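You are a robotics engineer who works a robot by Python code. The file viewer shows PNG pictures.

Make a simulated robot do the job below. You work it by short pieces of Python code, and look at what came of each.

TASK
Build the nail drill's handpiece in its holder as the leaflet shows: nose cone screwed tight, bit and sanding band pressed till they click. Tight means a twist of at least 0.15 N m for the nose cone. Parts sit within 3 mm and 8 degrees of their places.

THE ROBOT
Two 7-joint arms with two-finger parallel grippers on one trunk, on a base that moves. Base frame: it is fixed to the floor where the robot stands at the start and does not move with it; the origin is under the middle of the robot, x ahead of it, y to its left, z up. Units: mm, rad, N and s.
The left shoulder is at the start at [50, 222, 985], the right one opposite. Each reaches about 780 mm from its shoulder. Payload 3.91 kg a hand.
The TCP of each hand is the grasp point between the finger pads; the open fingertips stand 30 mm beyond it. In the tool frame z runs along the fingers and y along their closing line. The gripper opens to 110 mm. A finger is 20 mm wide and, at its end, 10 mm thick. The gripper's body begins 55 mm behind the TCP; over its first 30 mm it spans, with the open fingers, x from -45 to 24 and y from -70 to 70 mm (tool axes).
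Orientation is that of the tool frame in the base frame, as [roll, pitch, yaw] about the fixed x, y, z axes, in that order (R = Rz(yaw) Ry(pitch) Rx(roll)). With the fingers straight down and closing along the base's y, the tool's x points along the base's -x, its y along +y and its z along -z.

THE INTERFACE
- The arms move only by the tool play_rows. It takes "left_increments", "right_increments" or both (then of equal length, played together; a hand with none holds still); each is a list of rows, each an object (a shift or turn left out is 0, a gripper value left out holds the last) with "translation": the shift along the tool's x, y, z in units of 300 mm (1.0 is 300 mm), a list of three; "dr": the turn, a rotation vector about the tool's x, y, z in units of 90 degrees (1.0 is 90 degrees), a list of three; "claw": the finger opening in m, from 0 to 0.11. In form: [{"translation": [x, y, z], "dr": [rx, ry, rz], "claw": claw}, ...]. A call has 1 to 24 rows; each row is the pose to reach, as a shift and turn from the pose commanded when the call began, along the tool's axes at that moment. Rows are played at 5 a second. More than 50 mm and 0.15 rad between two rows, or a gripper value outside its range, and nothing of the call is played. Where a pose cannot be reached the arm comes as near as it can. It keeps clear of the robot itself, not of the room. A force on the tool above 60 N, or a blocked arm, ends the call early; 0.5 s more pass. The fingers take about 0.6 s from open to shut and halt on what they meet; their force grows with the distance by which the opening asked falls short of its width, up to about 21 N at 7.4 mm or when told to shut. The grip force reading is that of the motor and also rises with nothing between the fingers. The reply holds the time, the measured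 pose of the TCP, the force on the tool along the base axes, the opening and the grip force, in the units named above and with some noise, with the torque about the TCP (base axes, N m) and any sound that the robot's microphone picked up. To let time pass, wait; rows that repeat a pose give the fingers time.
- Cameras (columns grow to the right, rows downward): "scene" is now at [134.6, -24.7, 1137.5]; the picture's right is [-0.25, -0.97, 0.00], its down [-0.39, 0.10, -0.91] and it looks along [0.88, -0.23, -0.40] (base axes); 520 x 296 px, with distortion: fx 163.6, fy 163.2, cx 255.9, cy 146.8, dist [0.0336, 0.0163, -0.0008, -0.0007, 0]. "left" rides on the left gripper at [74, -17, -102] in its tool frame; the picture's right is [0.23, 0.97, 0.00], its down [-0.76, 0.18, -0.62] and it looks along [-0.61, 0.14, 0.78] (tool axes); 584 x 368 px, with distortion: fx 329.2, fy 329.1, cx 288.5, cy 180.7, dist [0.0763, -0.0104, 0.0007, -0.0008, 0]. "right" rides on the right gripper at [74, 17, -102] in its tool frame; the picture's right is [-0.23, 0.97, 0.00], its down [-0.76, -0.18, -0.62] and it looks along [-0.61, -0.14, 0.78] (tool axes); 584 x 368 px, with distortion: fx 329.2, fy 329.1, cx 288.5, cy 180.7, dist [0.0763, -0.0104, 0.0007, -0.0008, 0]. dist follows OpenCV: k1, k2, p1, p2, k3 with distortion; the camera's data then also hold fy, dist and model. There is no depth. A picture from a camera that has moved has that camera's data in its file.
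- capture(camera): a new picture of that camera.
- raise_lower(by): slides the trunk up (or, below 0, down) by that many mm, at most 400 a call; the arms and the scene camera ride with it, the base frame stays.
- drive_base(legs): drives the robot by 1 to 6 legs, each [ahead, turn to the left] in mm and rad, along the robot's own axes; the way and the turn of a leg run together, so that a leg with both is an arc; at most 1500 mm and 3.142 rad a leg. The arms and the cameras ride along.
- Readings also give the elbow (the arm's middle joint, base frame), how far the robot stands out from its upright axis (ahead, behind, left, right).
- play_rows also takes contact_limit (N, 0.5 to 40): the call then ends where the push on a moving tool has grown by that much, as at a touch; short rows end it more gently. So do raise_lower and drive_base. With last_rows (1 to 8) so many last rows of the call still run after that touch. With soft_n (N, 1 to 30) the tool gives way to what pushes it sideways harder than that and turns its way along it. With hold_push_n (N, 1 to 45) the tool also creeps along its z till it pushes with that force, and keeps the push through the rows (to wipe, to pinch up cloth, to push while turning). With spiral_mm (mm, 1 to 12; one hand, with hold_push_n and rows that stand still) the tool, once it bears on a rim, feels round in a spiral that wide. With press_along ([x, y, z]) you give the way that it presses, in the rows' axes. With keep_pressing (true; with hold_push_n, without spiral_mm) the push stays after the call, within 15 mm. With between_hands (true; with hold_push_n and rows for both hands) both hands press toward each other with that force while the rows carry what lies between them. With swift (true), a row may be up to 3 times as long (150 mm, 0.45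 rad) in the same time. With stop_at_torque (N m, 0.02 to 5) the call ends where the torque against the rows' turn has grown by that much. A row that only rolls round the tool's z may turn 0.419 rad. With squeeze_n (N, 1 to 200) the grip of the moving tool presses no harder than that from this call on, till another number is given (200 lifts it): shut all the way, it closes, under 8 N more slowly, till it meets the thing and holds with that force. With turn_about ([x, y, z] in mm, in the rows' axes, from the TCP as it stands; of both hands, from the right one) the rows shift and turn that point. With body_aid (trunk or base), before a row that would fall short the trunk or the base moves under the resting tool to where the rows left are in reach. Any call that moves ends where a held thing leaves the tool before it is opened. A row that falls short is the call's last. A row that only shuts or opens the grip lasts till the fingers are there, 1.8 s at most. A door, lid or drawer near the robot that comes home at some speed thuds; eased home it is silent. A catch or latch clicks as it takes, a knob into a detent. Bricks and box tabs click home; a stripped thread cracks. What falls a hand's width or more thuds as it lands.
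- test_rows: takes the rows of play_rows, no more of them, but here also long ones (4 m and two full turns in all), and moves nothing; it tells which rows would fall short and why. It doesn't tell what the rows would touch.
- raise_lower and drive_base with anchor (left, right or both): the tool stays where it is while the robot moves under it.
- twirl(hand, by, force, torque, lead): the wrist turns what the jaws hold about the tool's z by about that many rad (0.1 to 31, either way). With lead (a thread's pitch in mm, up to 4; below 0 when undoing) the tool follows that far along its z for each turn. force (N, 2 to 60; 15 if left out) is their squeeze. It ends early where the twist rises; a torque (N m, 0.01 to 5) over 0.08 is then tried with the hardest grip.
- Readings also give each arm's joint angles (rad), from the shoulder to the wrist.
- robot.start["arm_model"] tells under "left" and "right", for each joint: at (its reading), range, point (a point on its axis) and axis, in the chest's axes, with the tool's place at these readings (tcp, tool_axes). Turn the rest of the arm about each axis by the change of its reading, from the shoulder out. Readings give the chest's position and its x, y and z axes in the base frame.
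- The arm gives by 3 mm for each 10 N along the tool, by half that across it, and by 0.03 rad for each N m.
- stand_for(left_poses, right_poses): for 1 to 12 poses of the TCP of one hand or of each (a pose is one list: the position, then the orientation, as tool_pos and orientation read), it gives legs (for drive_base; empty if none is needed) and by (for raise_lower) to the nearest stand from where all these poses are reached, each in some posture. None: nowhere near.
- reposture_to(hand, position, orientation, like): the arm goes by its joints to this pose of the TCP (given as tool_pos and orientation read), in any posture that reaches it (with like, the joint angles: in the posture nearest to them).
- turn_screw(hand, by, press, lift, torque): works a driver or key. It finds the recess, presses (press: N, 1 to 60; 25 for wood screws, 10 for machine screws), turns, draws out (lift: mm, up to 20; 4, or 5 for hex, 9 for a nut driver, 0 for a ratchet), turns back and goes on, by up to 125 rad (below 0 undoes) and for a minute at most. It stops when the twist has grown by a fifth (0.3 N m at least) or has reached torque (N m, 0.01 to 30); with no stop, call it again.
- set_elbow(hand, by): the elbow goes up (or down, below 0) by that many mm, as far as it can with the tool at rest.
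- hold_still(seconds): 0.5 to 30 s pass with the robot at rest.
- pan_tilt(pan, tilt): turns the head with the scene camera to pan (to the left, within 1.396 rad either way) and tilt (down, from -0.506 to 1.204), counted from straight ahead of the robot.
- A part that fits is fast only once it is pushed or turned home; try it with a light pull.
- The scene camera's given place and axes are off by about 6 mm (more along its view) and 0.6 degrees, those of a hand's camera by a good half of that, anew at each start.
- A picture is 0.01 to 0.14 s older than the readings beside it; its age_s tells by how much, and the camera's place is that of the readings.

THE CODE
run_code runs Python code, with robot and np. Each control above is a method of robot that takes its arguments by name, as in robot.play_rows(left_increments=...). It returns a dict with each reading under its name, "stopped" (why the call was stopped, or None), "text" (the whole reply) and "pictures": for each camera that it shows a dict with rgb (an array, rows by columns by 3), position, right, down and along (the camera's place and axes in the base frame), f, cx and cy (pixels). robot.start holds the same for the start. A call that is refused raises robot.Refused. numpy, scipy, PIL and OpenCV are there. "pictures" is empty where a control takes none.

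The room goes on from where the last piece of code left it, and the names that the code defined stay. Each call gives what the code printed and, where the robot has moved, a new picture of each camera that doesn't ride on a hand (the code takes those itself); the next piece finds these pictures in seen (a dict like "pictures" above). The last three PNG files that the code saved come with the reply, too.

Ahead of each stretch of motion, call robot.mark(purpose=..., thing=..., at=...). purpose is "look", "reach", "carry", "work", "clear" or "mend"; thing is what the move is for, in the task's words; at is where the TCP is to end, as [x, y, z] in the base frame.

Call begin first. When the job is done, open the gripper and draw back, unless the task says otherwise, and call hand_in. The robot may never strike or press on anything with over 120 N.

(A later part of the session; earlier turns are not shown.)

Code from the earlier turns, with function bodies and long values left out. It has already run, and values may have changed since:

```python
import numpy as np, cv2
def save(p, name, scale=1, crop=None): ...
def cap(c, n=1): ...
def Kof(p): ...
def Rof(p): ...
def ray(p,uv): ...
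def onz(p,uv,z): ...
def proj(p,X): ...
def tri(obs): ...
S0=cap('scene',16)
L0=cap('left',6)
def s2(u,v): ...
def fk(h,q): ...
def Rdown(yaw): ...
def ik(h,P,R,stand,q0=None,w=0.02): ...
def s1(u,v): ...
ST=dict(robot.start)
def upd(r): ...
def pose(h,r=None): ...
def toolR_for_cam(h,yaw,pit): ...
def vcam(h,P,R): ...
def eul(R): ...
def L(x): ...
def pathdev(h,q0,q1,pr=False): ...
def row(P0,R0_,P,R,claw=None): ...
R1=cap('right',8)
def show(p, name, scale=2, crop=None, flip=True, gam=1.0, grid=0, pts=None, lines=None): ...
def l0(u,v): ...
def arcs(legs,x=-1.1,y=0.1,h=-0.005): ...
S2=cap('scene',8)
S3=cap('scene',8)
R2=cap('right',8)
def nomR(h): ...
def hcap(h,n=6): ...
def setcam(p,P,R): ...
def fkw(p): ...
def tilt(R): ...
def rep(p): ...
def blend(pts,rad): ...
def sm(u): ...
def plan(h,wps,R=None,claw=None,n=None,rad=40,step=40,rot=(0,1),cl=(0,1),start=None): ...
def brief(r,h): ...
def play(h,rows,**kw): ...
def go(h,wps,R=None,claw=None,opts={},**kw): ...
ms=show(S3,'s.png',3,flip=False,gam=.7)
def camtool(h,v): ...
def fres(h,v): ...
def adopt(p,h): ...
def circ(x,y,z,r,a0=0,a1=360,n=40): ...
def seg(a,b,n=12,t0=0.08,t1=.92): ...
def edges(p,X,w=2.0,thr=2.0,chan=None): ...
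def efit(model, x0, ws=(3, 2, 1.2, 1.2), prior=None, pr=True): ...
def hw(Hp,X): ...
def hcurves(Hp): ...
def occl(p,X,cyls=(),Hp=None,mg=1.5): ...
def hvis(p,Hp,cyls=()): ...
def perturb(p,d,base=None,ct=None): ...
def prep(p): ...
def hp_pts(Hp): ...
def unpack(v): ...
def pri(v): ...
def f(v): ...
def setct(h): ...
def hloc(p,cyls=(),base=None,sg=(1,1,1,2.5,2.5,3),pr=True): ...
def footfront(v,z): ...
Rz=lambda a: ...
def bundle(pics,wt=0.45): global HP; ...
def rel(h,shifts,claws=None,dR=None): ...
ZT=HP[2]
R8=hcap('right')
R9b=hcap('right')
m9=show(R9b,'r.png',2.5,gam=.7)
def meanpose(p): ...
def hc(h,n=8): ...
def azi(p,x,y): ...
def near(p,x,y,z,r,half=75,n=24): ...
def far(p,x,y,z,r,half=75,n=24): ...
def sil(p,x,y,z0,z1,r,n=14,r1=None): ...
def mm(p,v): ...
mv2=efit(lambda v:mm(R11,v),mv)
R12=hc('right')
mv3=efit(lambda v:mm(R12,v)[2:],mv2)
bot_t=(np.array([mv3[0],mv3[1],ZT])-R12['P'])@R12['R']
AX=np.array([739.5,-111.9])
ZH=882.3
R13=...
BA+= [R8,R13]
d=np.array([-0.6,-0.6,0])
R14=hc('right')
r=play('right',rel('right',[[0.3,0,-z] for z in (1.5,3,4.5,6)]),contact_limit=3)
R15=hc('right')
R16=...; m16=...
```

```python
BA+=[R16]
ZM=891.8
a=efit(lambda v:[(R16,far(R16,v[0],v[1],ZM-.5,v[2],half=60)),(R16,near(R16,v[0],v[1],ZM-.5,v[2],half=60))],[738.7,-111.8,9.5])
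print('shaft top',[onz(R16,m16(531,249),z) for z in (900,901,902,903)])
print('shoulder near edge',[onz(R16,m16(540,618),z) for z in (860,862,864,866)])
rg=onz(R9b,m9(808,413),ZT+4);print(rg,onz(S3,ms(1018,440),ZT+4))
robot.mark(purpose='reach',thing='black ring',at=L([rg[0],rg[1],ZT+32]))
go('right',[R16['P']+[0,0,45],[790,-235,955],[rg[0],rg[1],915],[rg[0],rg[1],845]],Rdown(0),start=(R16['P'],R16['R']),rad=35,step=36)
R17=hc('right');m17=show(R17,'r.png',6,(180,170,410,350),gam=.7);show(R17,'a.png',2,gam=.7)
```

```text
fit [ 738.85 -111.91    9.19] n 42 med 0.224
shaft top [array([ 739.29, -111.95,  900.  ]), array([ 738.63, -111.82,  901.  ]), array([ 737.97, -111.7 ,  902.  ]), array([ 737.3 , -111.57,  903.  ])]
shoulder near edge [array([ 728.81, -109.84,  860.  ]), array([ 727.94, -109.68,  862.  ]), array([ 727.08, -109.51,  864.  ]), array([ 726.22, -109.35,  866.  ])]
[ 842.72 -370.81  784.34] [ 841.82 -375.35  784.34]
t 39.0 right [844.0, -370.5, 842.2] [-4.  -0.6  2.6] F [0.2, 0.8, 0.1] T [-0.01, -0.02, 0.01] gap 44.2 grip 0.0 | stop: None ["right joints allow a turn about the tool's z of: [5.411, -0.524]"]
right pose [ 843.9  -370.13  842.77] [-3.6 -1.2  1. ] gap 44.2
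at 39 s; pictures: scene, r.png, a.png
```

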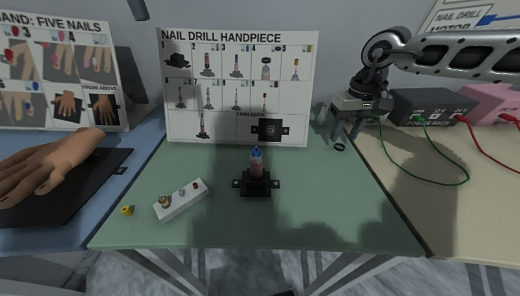

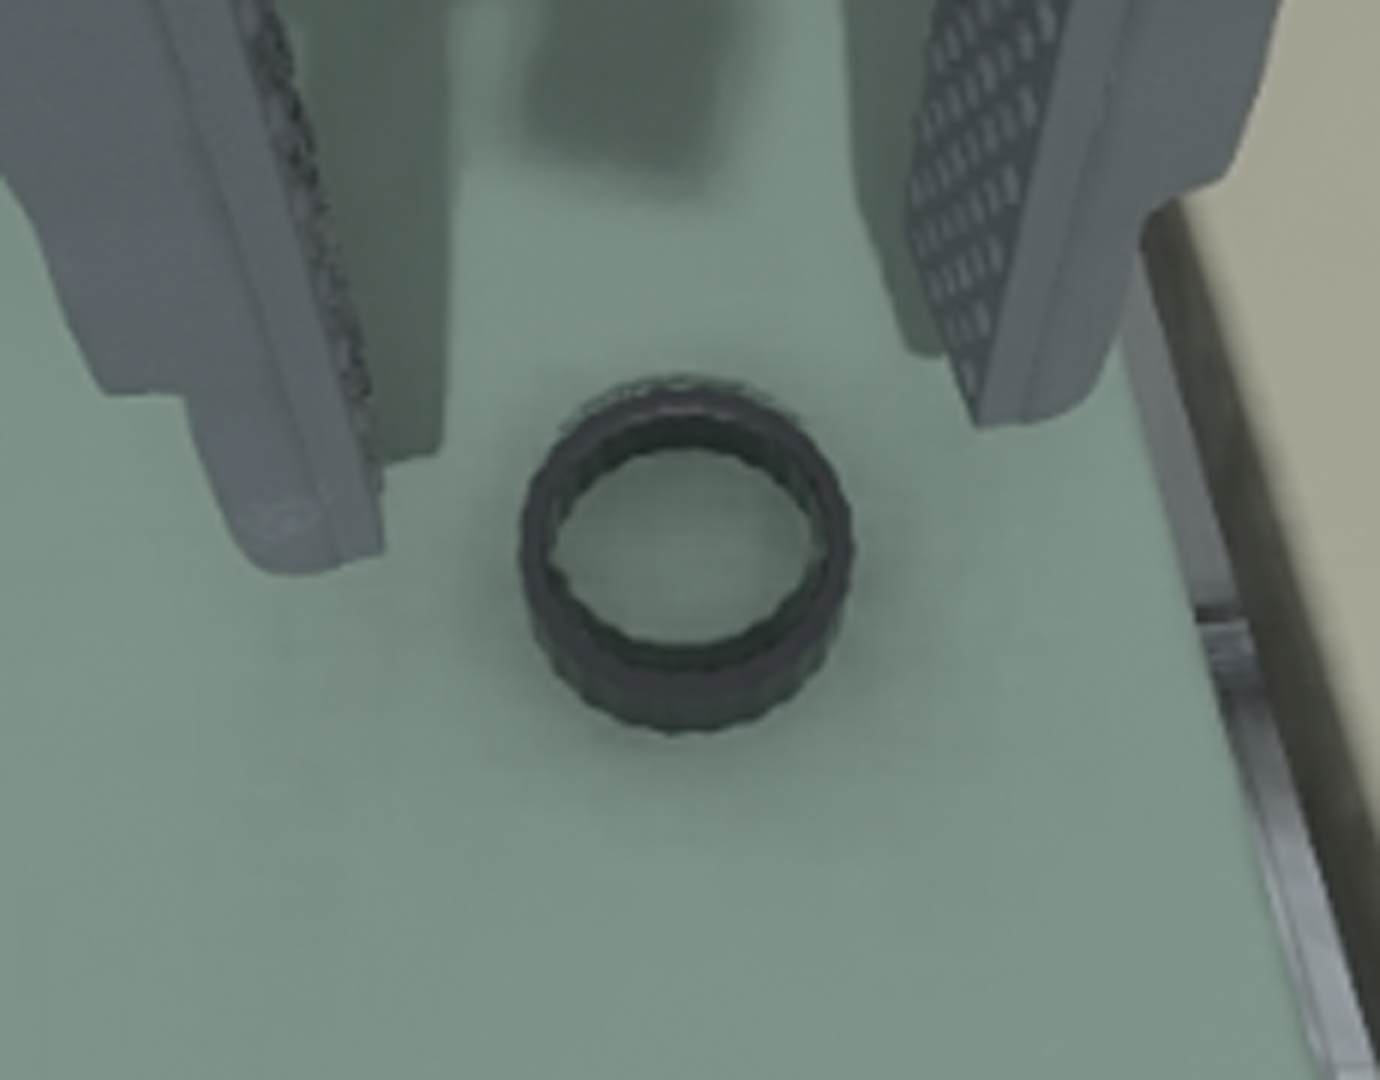

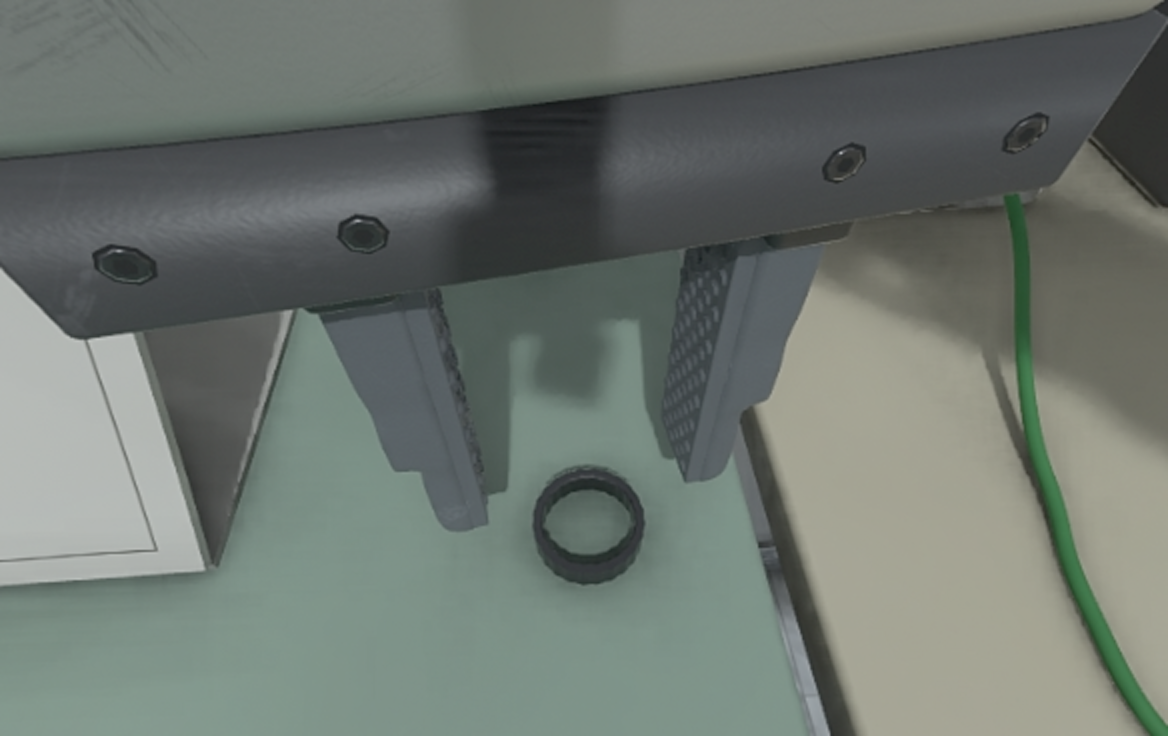

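```python
x0=onz(R17,m17(686,545),ZT+8);print(x0)
def rm(p,v): return [(p,far(p,v[0],v[1],v[2],v[3],half=85,n=40)),(p,near(p,v[0],v[1],ZT+.5,v[3],half=85,n=40))]
rv=efit(lambda v:rm(R17,v),[x0[0],x0[1],ZT+8,14.3],ws=(1.5,1.2,1.2))
print('leaf corner',onz(R17,show(R17,'a.png',2)(208,570),ZT),onz(R17,show(R17,'a.png',2)(298,310),ZT))
go('right',[[rv[0],rv[1],828],[rv[0],rv[1],ZT+32.3]],Rdown(0),claw=40,start=(R17['P'],R17['R']),step=12,opts=dict(contact_limit=4))
R18=hc('right');rv2=efit(lambda v:rm(R18,v),rv,ws=(2,1.2,1.2))
m18=show(R18,'r.png',7,(195,150,395,300),gam=.7,lines=[c[1] for c in rm(R18,rv2)])
print('top in tool',(rv2[:3]-R18['P'])@R18['R'])
```

```text
[ 840.94 -371.57  788.34]
fit [ 841.86 -371.69  785.19   14.78] n 54 med 0.214
leaf corner [ 853.96 -273.72  780.34] [ 944.74 -291.5   780.34]
t 40.6 right [841.1, -372.6, 814.2] [-4.  -0.6  2.6] F [0.5, -0.4, -0.3] T [0.02, -0.01, 0.02] gap 41.0 grip 0.0 | stop: None ["right joints allow a turn about the tool's z of: [5.411, -0.524]"]
right pose [ 841.7  -371.94  813.87] [-4.4  0.2  0.4] gap 41.0
fit [ 841.47 -371.59  785.34   14.58] n 73 med 0.303
top in tool [ 0.1   0.35 28.53]
at 41 s; pictures: scene, a.png, r.png
```

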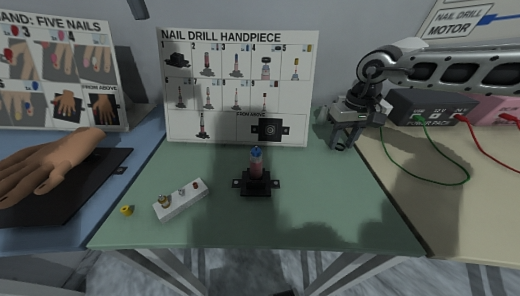

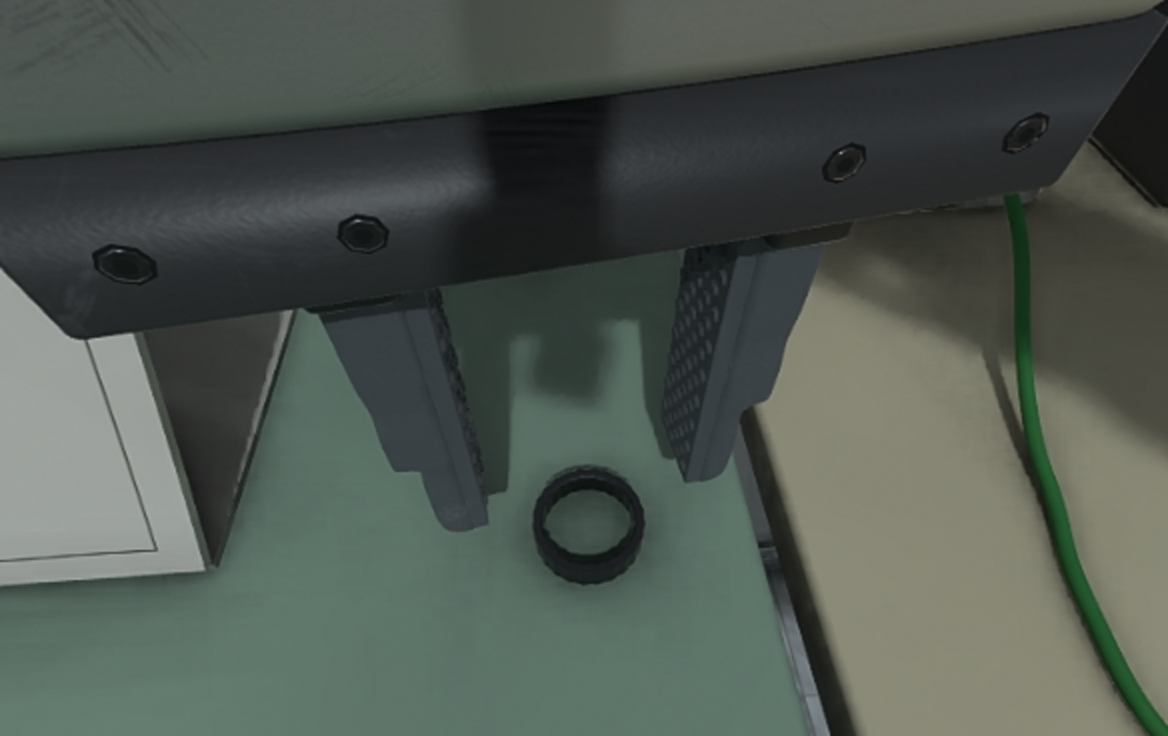

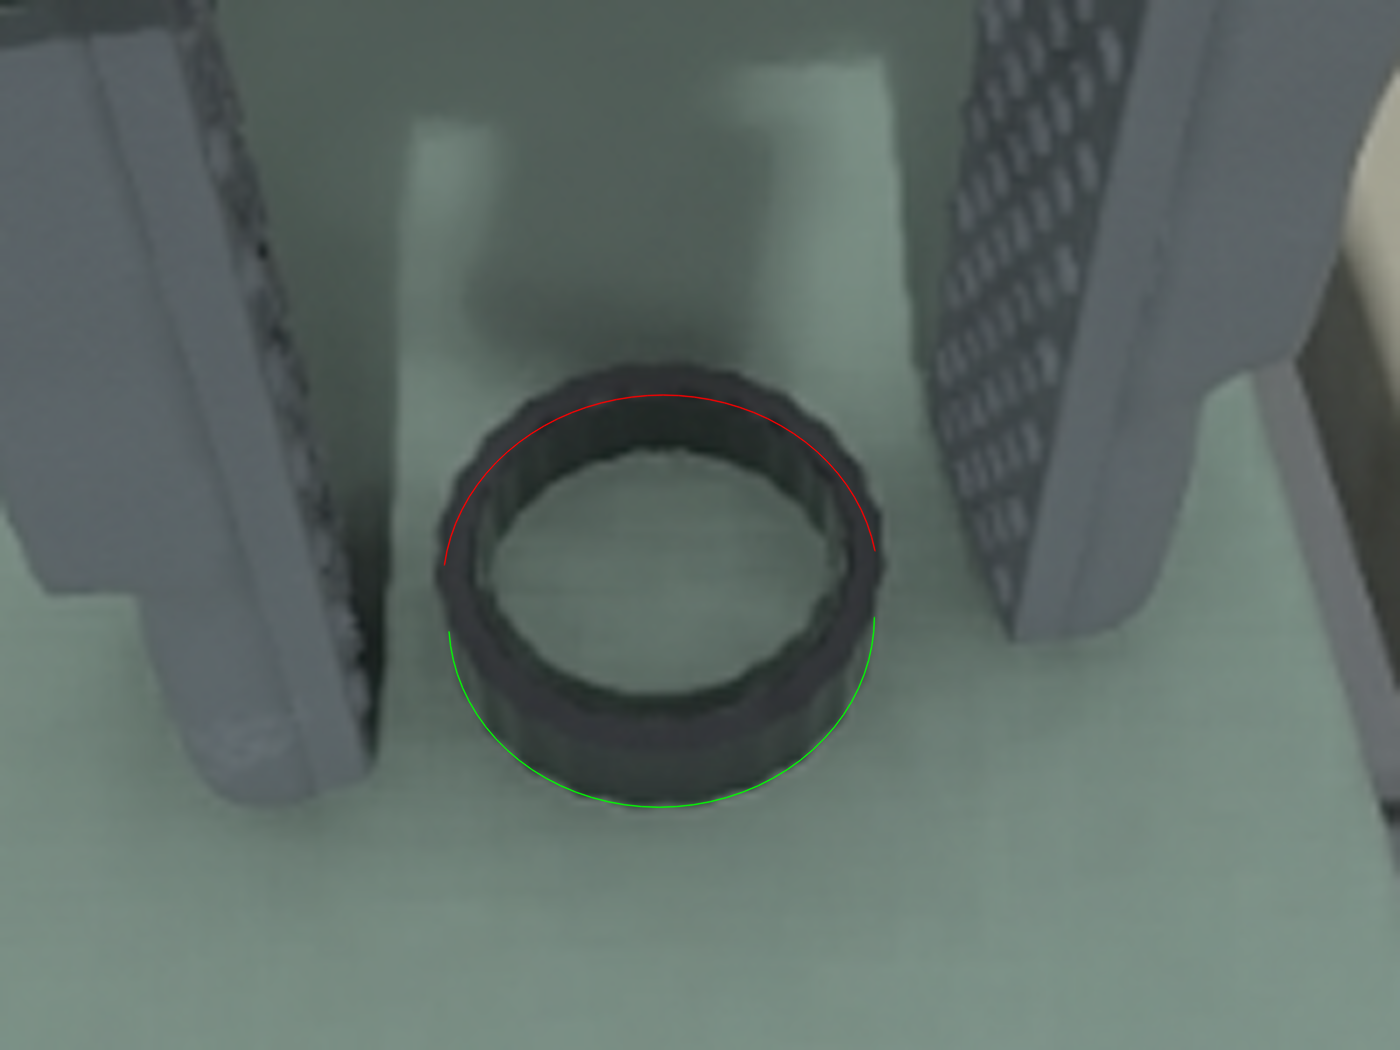

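```python
rv2=efit(lambda v:rm(R18,v),[841.5,-371.6,789,14.6],ws=(1.5,1.2,1.2))
play('right',rel('right',[[0,0,-1.5],[0,0,-1.5]],[36,0]))
R19=hc('right');rv3=efit(lambda v:[(R19,far(R19,*v,half=55)),(R19,near(R19,v[0],v[1],ZT+.5,v[3],half=55))],rv2,ws=(2,1.2,1.2),prior=lambda v:(v[3]-rv2[3])*30)
bot_t=(np.array([rv3[0],rv3[1],ZT])-R19['P'])@R19['R'];print(bot_t)
AX=np.array([739.2,-111.9])
if 26<ST['right_finger_gap']<31:
    Pt=np.r_[AX,905]-Rdown(0)@bot_t
    robot.mark(purpose='carry',thing='black ring',at=L(Pt-[0,0,39]))
    go('right',[R19['P']+[-5,0,70],[770,-215,Pt[2]+22],Pt+[0,0,22],Pt],Rdown(0),start=(R19['P'],R19['R']),rad=45,step=32)
    R20=hc('right');ln=hloc(R20,[(AX[0],AX[1],800,915,16)]);print(R20['P'],tilt(R20['R']))
    B=R20['P']+R20['R']@bot_t;print('bottom',B)
    m20=show(R20,'r.png',6,(180,170,410,368),gam=.6,lines=[near(R20,*B,14.6),circ(*AX,ZM,9.5)])
```

```text
fit [ 841.48 -371.61  789.25   14.6 ] n 80 med 0.198
t 41.2 right [842.3, -371.4, 812.5] [4.  3.6 2.6] F [0.0, -0.8, 2.0] T [0.03, -0.03, 0.01] gap 28.5 grip 20.8 | stop: None ["right joints allow a turn about the tool's z of: [5.411, -0.524]"]
right pose [ 841.93 -371.6   812.29] [2.4 3.6 0.8] gap 28.5
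fit [ 841.63 -371.25  788.92   14.6 ] n 49 med 0.191
[ 0.37  0.23 31.95]
t 45.1 right [739.5, -111.8, 937.1] [ 1.  -1.6  1.6] F [-0.1, -0.9, -0.9] T [-0.02, 0.01, -0.04] gap 28.5 grip 21.0 | stop: None ["right joints allow a turn about the tool's z of: [5.236, -1.396]"]
right pose [ 738.78 -112.13  937.1 ] [ 0.8 -0.2  0.8] gap 28.5
fit [-0.54  0.23 -0.09 -0.01  1.08 -0.51] n 232 med 0.105
[ 738.25 -111.9   937.01] [-0.3 -0.2  0.2]
bottom [ 737.86 -111.68  905.06]
at 45 s; pictures: scene, r.png
```

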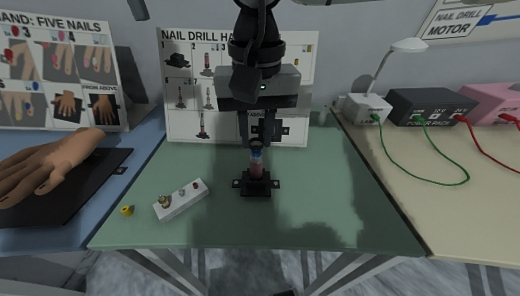

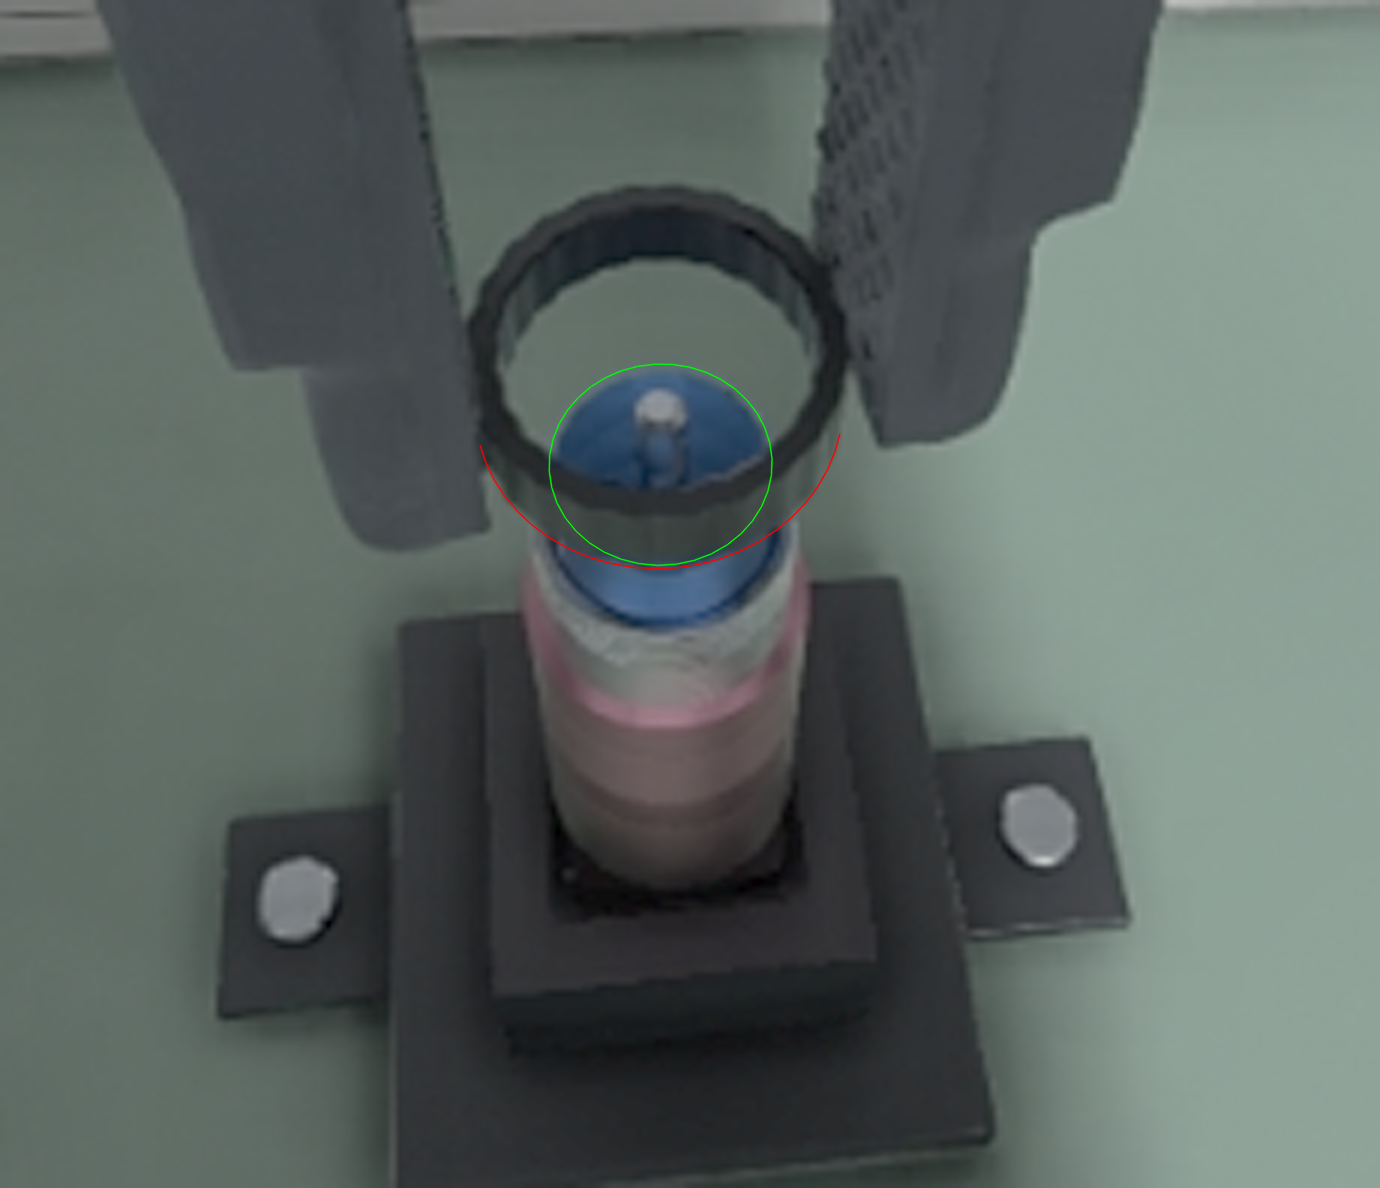

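```python
BA+=[R20]
d=np.array([1.2,-0.1,0])
r=play('right',rel('right',[d+[0,0,-z] for z in (5,10,15,19,22,25,29,33,37,40,42,44,46)]),contact_limit=3)
R21=hc('right');ln=hloc(R21,[(AX[0],AX[1],800,905,16)]);B=R21['P']+R21['R']@bot_t;print(R21['P'],tilt(R21['R']),'bottom',B)
m21=show(R21,'r.png',6,(180,130,410,330),gam=.6,lines=[near(R21,*B,14.6),circ(*AX,ZM,9.5)])
```

```text
t 47.9 right [739.6, -110.5, 898.6] [ 1.  -1.6  1.6] F [0.1, 0.3, 0.2] T [0.0, -0.03, 0.01] gap 28.5 grip 20.8 | stop: stopped in row 11 (right hand): the force on the tool changed by as much as was asked; the commanded pose now lies on the row's line, as far along as the tool got ["right joints allow a turn about the tool's z of: [5.236, -1.396]", "stopped in row 11 (right hand): the force on the tool changed by as much as was asked; the commanded pose now lies on the row's line, as far along as the tool got"]
right pose [ 739.72 -111.46  898.52] [ 1.1 -0.5  1.4] gap 28.5
fit [ 0.01 -0.34 -0.23  0.62 -0.03 -1.12] n 222 med 0.103
[ 739.73 -111.79  898.29] [1.1 0.1 0.3] bottom [ 739.4  -111.56  866.34]
at 48 s; pictures: scene, r.png
```

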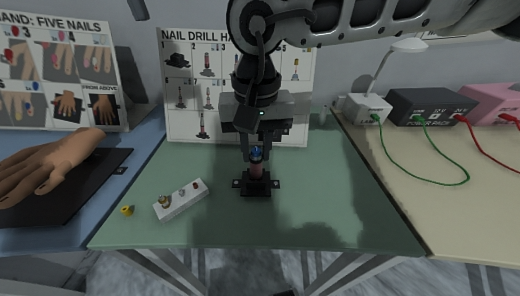

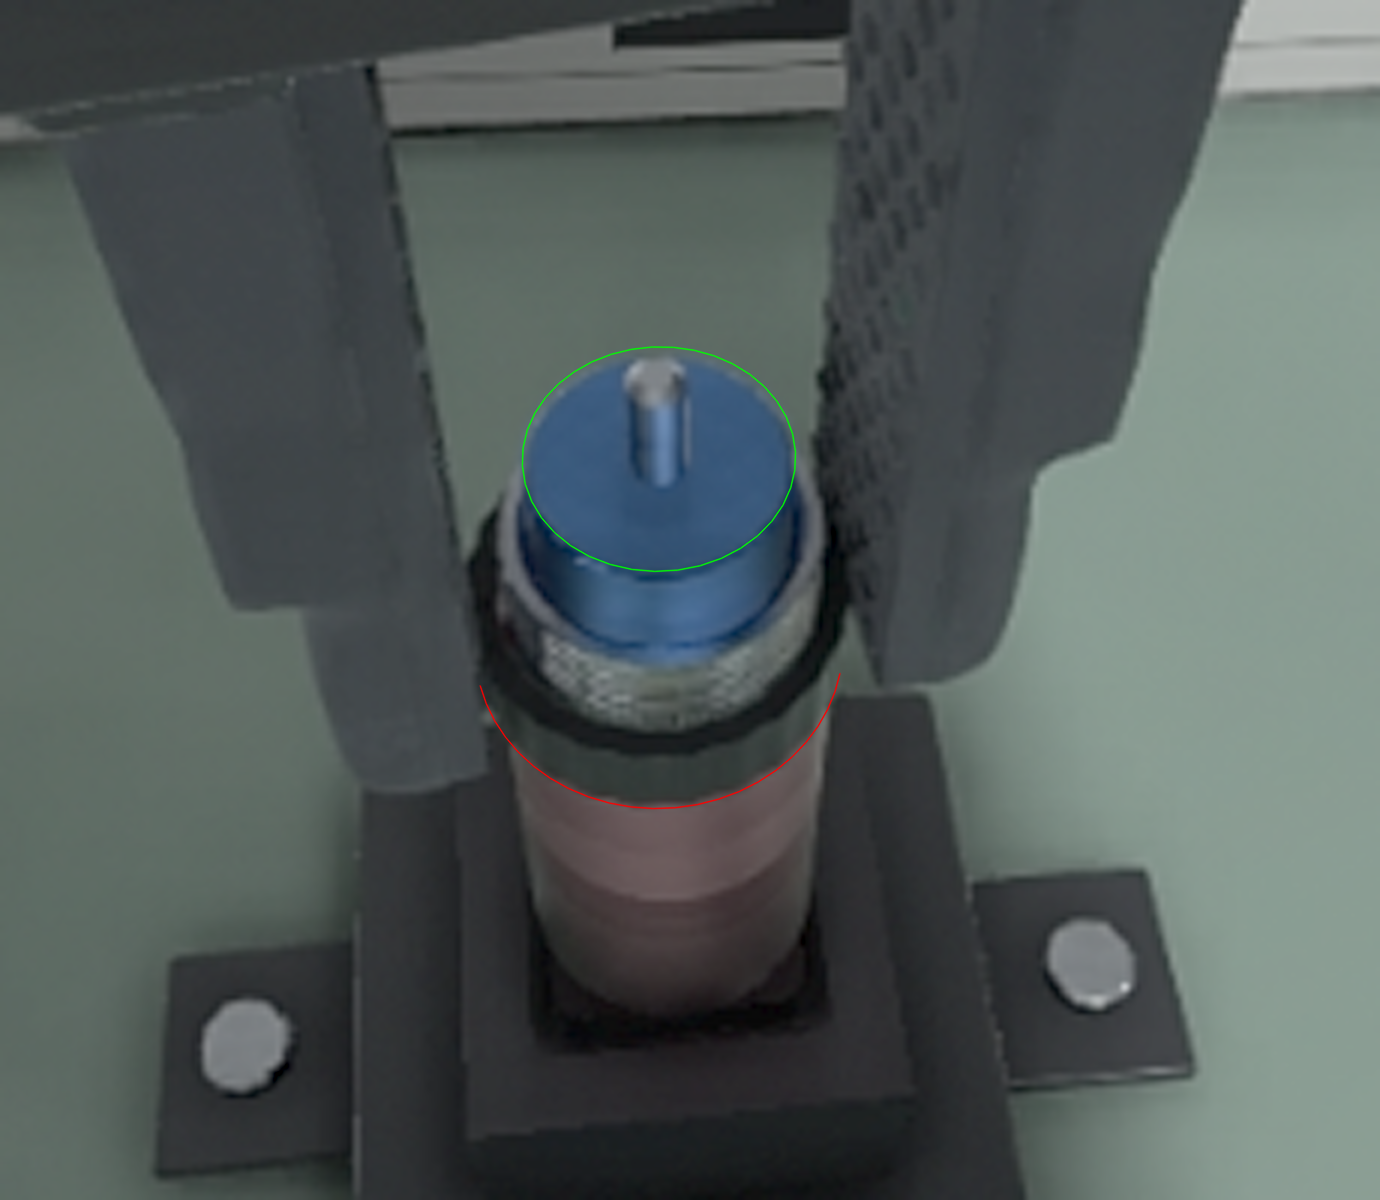

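```python
robot.mark(purpose='clear',thing='black ring',at=L(R21['P']+[0,0,55]))
play('right',rel('right',[[0,0,0]],[46]))
R22=hc('right');ln=hloc(R22,[(AX[0],AX[1],800,905,16)]);BA+=[R22]
m22=show(R22,'r.png',6,(200,130,390,300),gam=.6)
m=show(R1,'x.png');ms=show(S3,'x.png',3,flip=False);mS2=show(S2,'x.png',3,flip=False);adopt(R2,'right');mR2=show(R2,'x.png',2.5)
import os;os.remove('x.png')
for n,a,b in [('lampL',(994,281),(1172,138)),('lampR',(1084,287),(1284,140)),('stem',(990,415),(1104,288)),('boxFL',(948,440),(1068,327)),('boxBL',(931,408),(1040,282)),('leafTR',(792,242),(957,95)),('leafTL',None,None),('conebase',(838,478),(966,370))]:
    if a: print(n,*tri([(R1,m(*a)),(S3,ms(*b))]))
print('conetop',*tri([(R2,mR2(1229,862)),(S0,s2(981,75)),(S2,mS2(937,494))]))
print('leafTL',*tri([(S0,s1(48,45)),(S3,ms(468,82))]))
print('cone',onz(S3,ms(966,370),ZT),onz(R1,m(838,478),ZT))
m3=show(R1,'x.png',9,(115,255,240,320));adopt(L0,'left');os.remove('x.png')
for n,a,b,c in [('yellowtop',(143,275),(1145,345),(375,628)),('spintop',(533,143),(762,382),(482,592)),('bandtop',(896,150),(521,397),(585,553)),('bittop',(724,150),(636,385),(541,570)),('blockcorner',(443,402),(828,178),(487,655))]:
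    print(n,*tri([(R1,m3(*a)),(L0,l0(*b)),(S3,ms(*c))]))
show(S3,'s.png',9,(110,165,220,230),flip=False,gam=.7)
```

```text
t 48.4 right [739.6, -110.5, 898.5] [ 1.  -1.6  1.6] F [0.0, -0.5, -0.2] T [0.01, -0.01, -0.01] gap 45.6 grip 0.0 | stop: None ["right joints allow a turn about the tool's z of: [5.236, -1.396]"]
right pose [ 739.69 -111.46  898.5 ] [ 1.1 -0.6  1.4] gap 45.6
fit [ 0.05 -0.34 -0.37  0.69 -0.11 -1.34] n 224 med 0.131
lampL [ 967.69 -492.56 1010.78] [np.float64(1.78198209492321), np.float64(1.7819820949228573)]
lampR [ 923.4  -547.27 1011.65] [np.float64(1.9522298247770893), np.float64(1.9522298247770418)]
stem [ 996.74 -525.33  861.74] [np.float64(2.572843800222857), np.float64(2.572843800222592)]
boxFL [ 953.74 -468.46  843.2 ] [np.float64(0.540111731652535), np.float64(0.5401117316529721)]
boxBL [1054.31 -488.08  847.93] [np.float64(1.7322025312121), np.float64(1.7322025312119378)]
leafTR [ 989.24 -300.89 1047.12] [np.float64(1.5982938893492882), np.float64(1.598293889349507)]
conebase [ 951.15 -364.5   795.79] [np.float64(1.587998158743507), np.float64(1.587998158743539)]
conetop [ 964.   -365.42  854.96] [np.float64(3.4482617563166174), np.float64(0.4619162389466809), np.float64(3.1509068596647065)]
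leafTL [1064.34  110.81 1052.18] [np.float64(0.9692527563634111), np.float64(0.9692527563634756)]
cone [ 975.57 -380.39  780.34] [ 983.23 -372.5   780.34]
yellowtop [692.71 144.51 803.65] [np.float64(0.5733811270801858), np.float64(1.0399470160102813), np.float64(1.4846587424112931)]
spintop [689.53  69.12 835.77] [np.float64(0.8299180075869311), np.float64(0.224512985823831), np.float64(1.0075840673242724)]
bandtop [726.4   19.36 815.6 ] [np.float64(0.4994188223655543), np.float64(0.7929122921815088), np.float64(0.9719771621042549)]
bittop [709.01  43.46 824.17] [np.float64(0.15399610345762002), np.float64(0.9189356019538146), np.float64(0.8839307655638171)]
blockcorner [666.12  73.72 800.21] [np.float64(1.561081036009057), np.float64(1.260255640637683), np.float64(1.7190431717497612)]
at 48 s; pictures: scene, r.png, s.png
```

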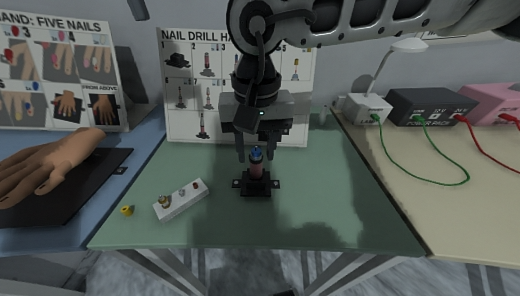

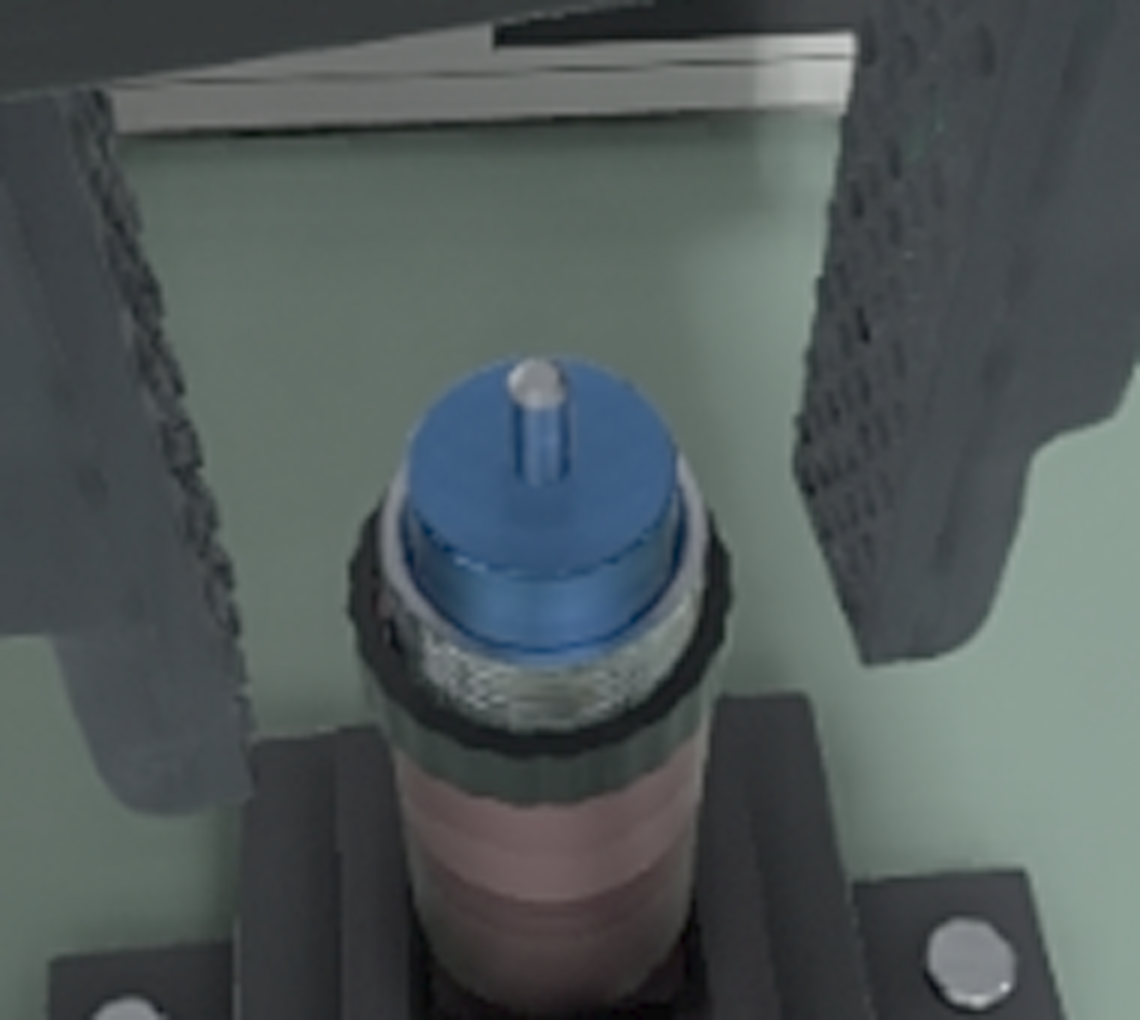

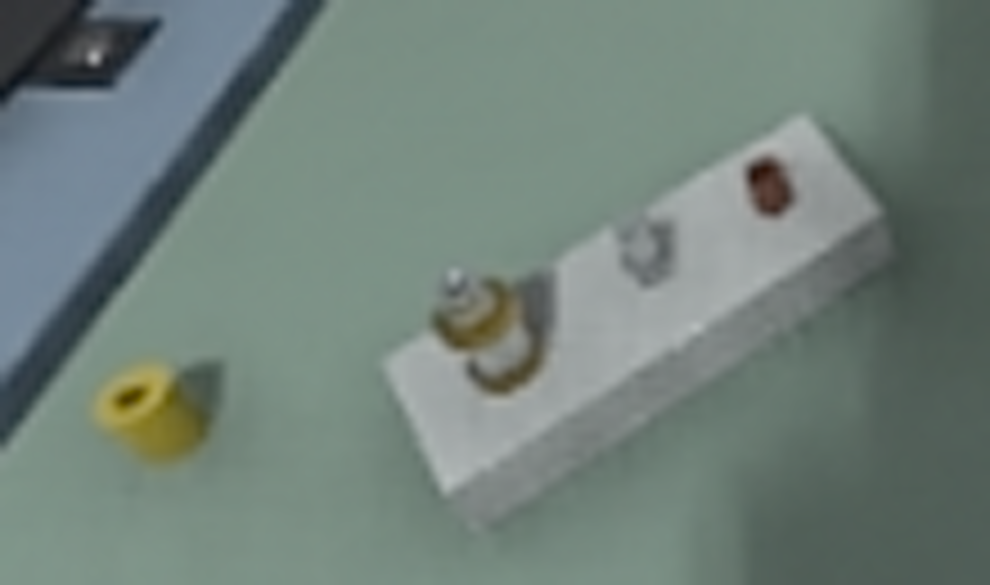

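```python
def play2(lr,rr,**kw):
    r=upd(robot.play_rows(left_increments=lr,right_increments=rr,**kw));brief(r,'left');brief(r,'right');return r
n=16
rr=plan('right',[R22['P']+[0,0,62],[790,-260,965],[868,-352,940]],Rdown(-0.19),n=n,start=(R22['P'],R22['R']),rad=25,rot=(.3,1))
lr=plan('left',[[693,145,930],[693,145,862]],Rdown(0),claw=36,n=n,rad=60)
print(robot.test_rows(left_increments=lr,right_increments=rr)['text'])
robot.mark(purpose='reach',thing='yellow coupler',at=[693,145,820])
play2(lr,rr)
L3=hc('left');rep(L3);R23=hc('right')
n3=show(L3,'l.png',2.5,gam=.7);m23=show(R23,'r.png',2.5,gam=.7);n3z=show(L3,'l2.png',8,(210,190,370,335),gam=.7)
```

```text
every row is in reach
t 52.0 left [695.3, 147.1, 859.5] [-0.   1.6  3.6] F [-0.6, 0.0, 0.3] T [-0.02, 0.01, -0.01] gap 36.1 grip 0.1 | stop: None ["left joints allow a turn about the tool's z of: [0.873, -5.236]", "right joints allow a turn about the tool's z of: [5.411, -0.698]"]
t 52.0 right [867.7, -353.1, 940.3] [  -7.8    2.1 -184.6] F [-0.4, -0.3, -0.7] T [-0.01, 0.01, -0.01] gap 45.6 grip 0.0 | stop: None ["left joints allow a turn about the tool's z of: [0.873, -5.236]", "right joints allow a turn about the tool's z of: [5.411, -0.698]"]
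left pose [694.08 146.99 861.23] [0.3 1.8 3.5] gap 36.1
left cam [694.08 146.99 861.23] [0.3 1.8 3.5] read [695.3 147.1 859.5] [-0.   1.6  3.6] fk [694.06 147.22 861.31] [0.3 1.7 2.9] gap 36.1
right pose [ 868.12 -353.3   939.67] [  -8.6    1.5 -185.2] gap 45.6
at 52 s; pictures: scene, l.png, r.png, l2.png
```

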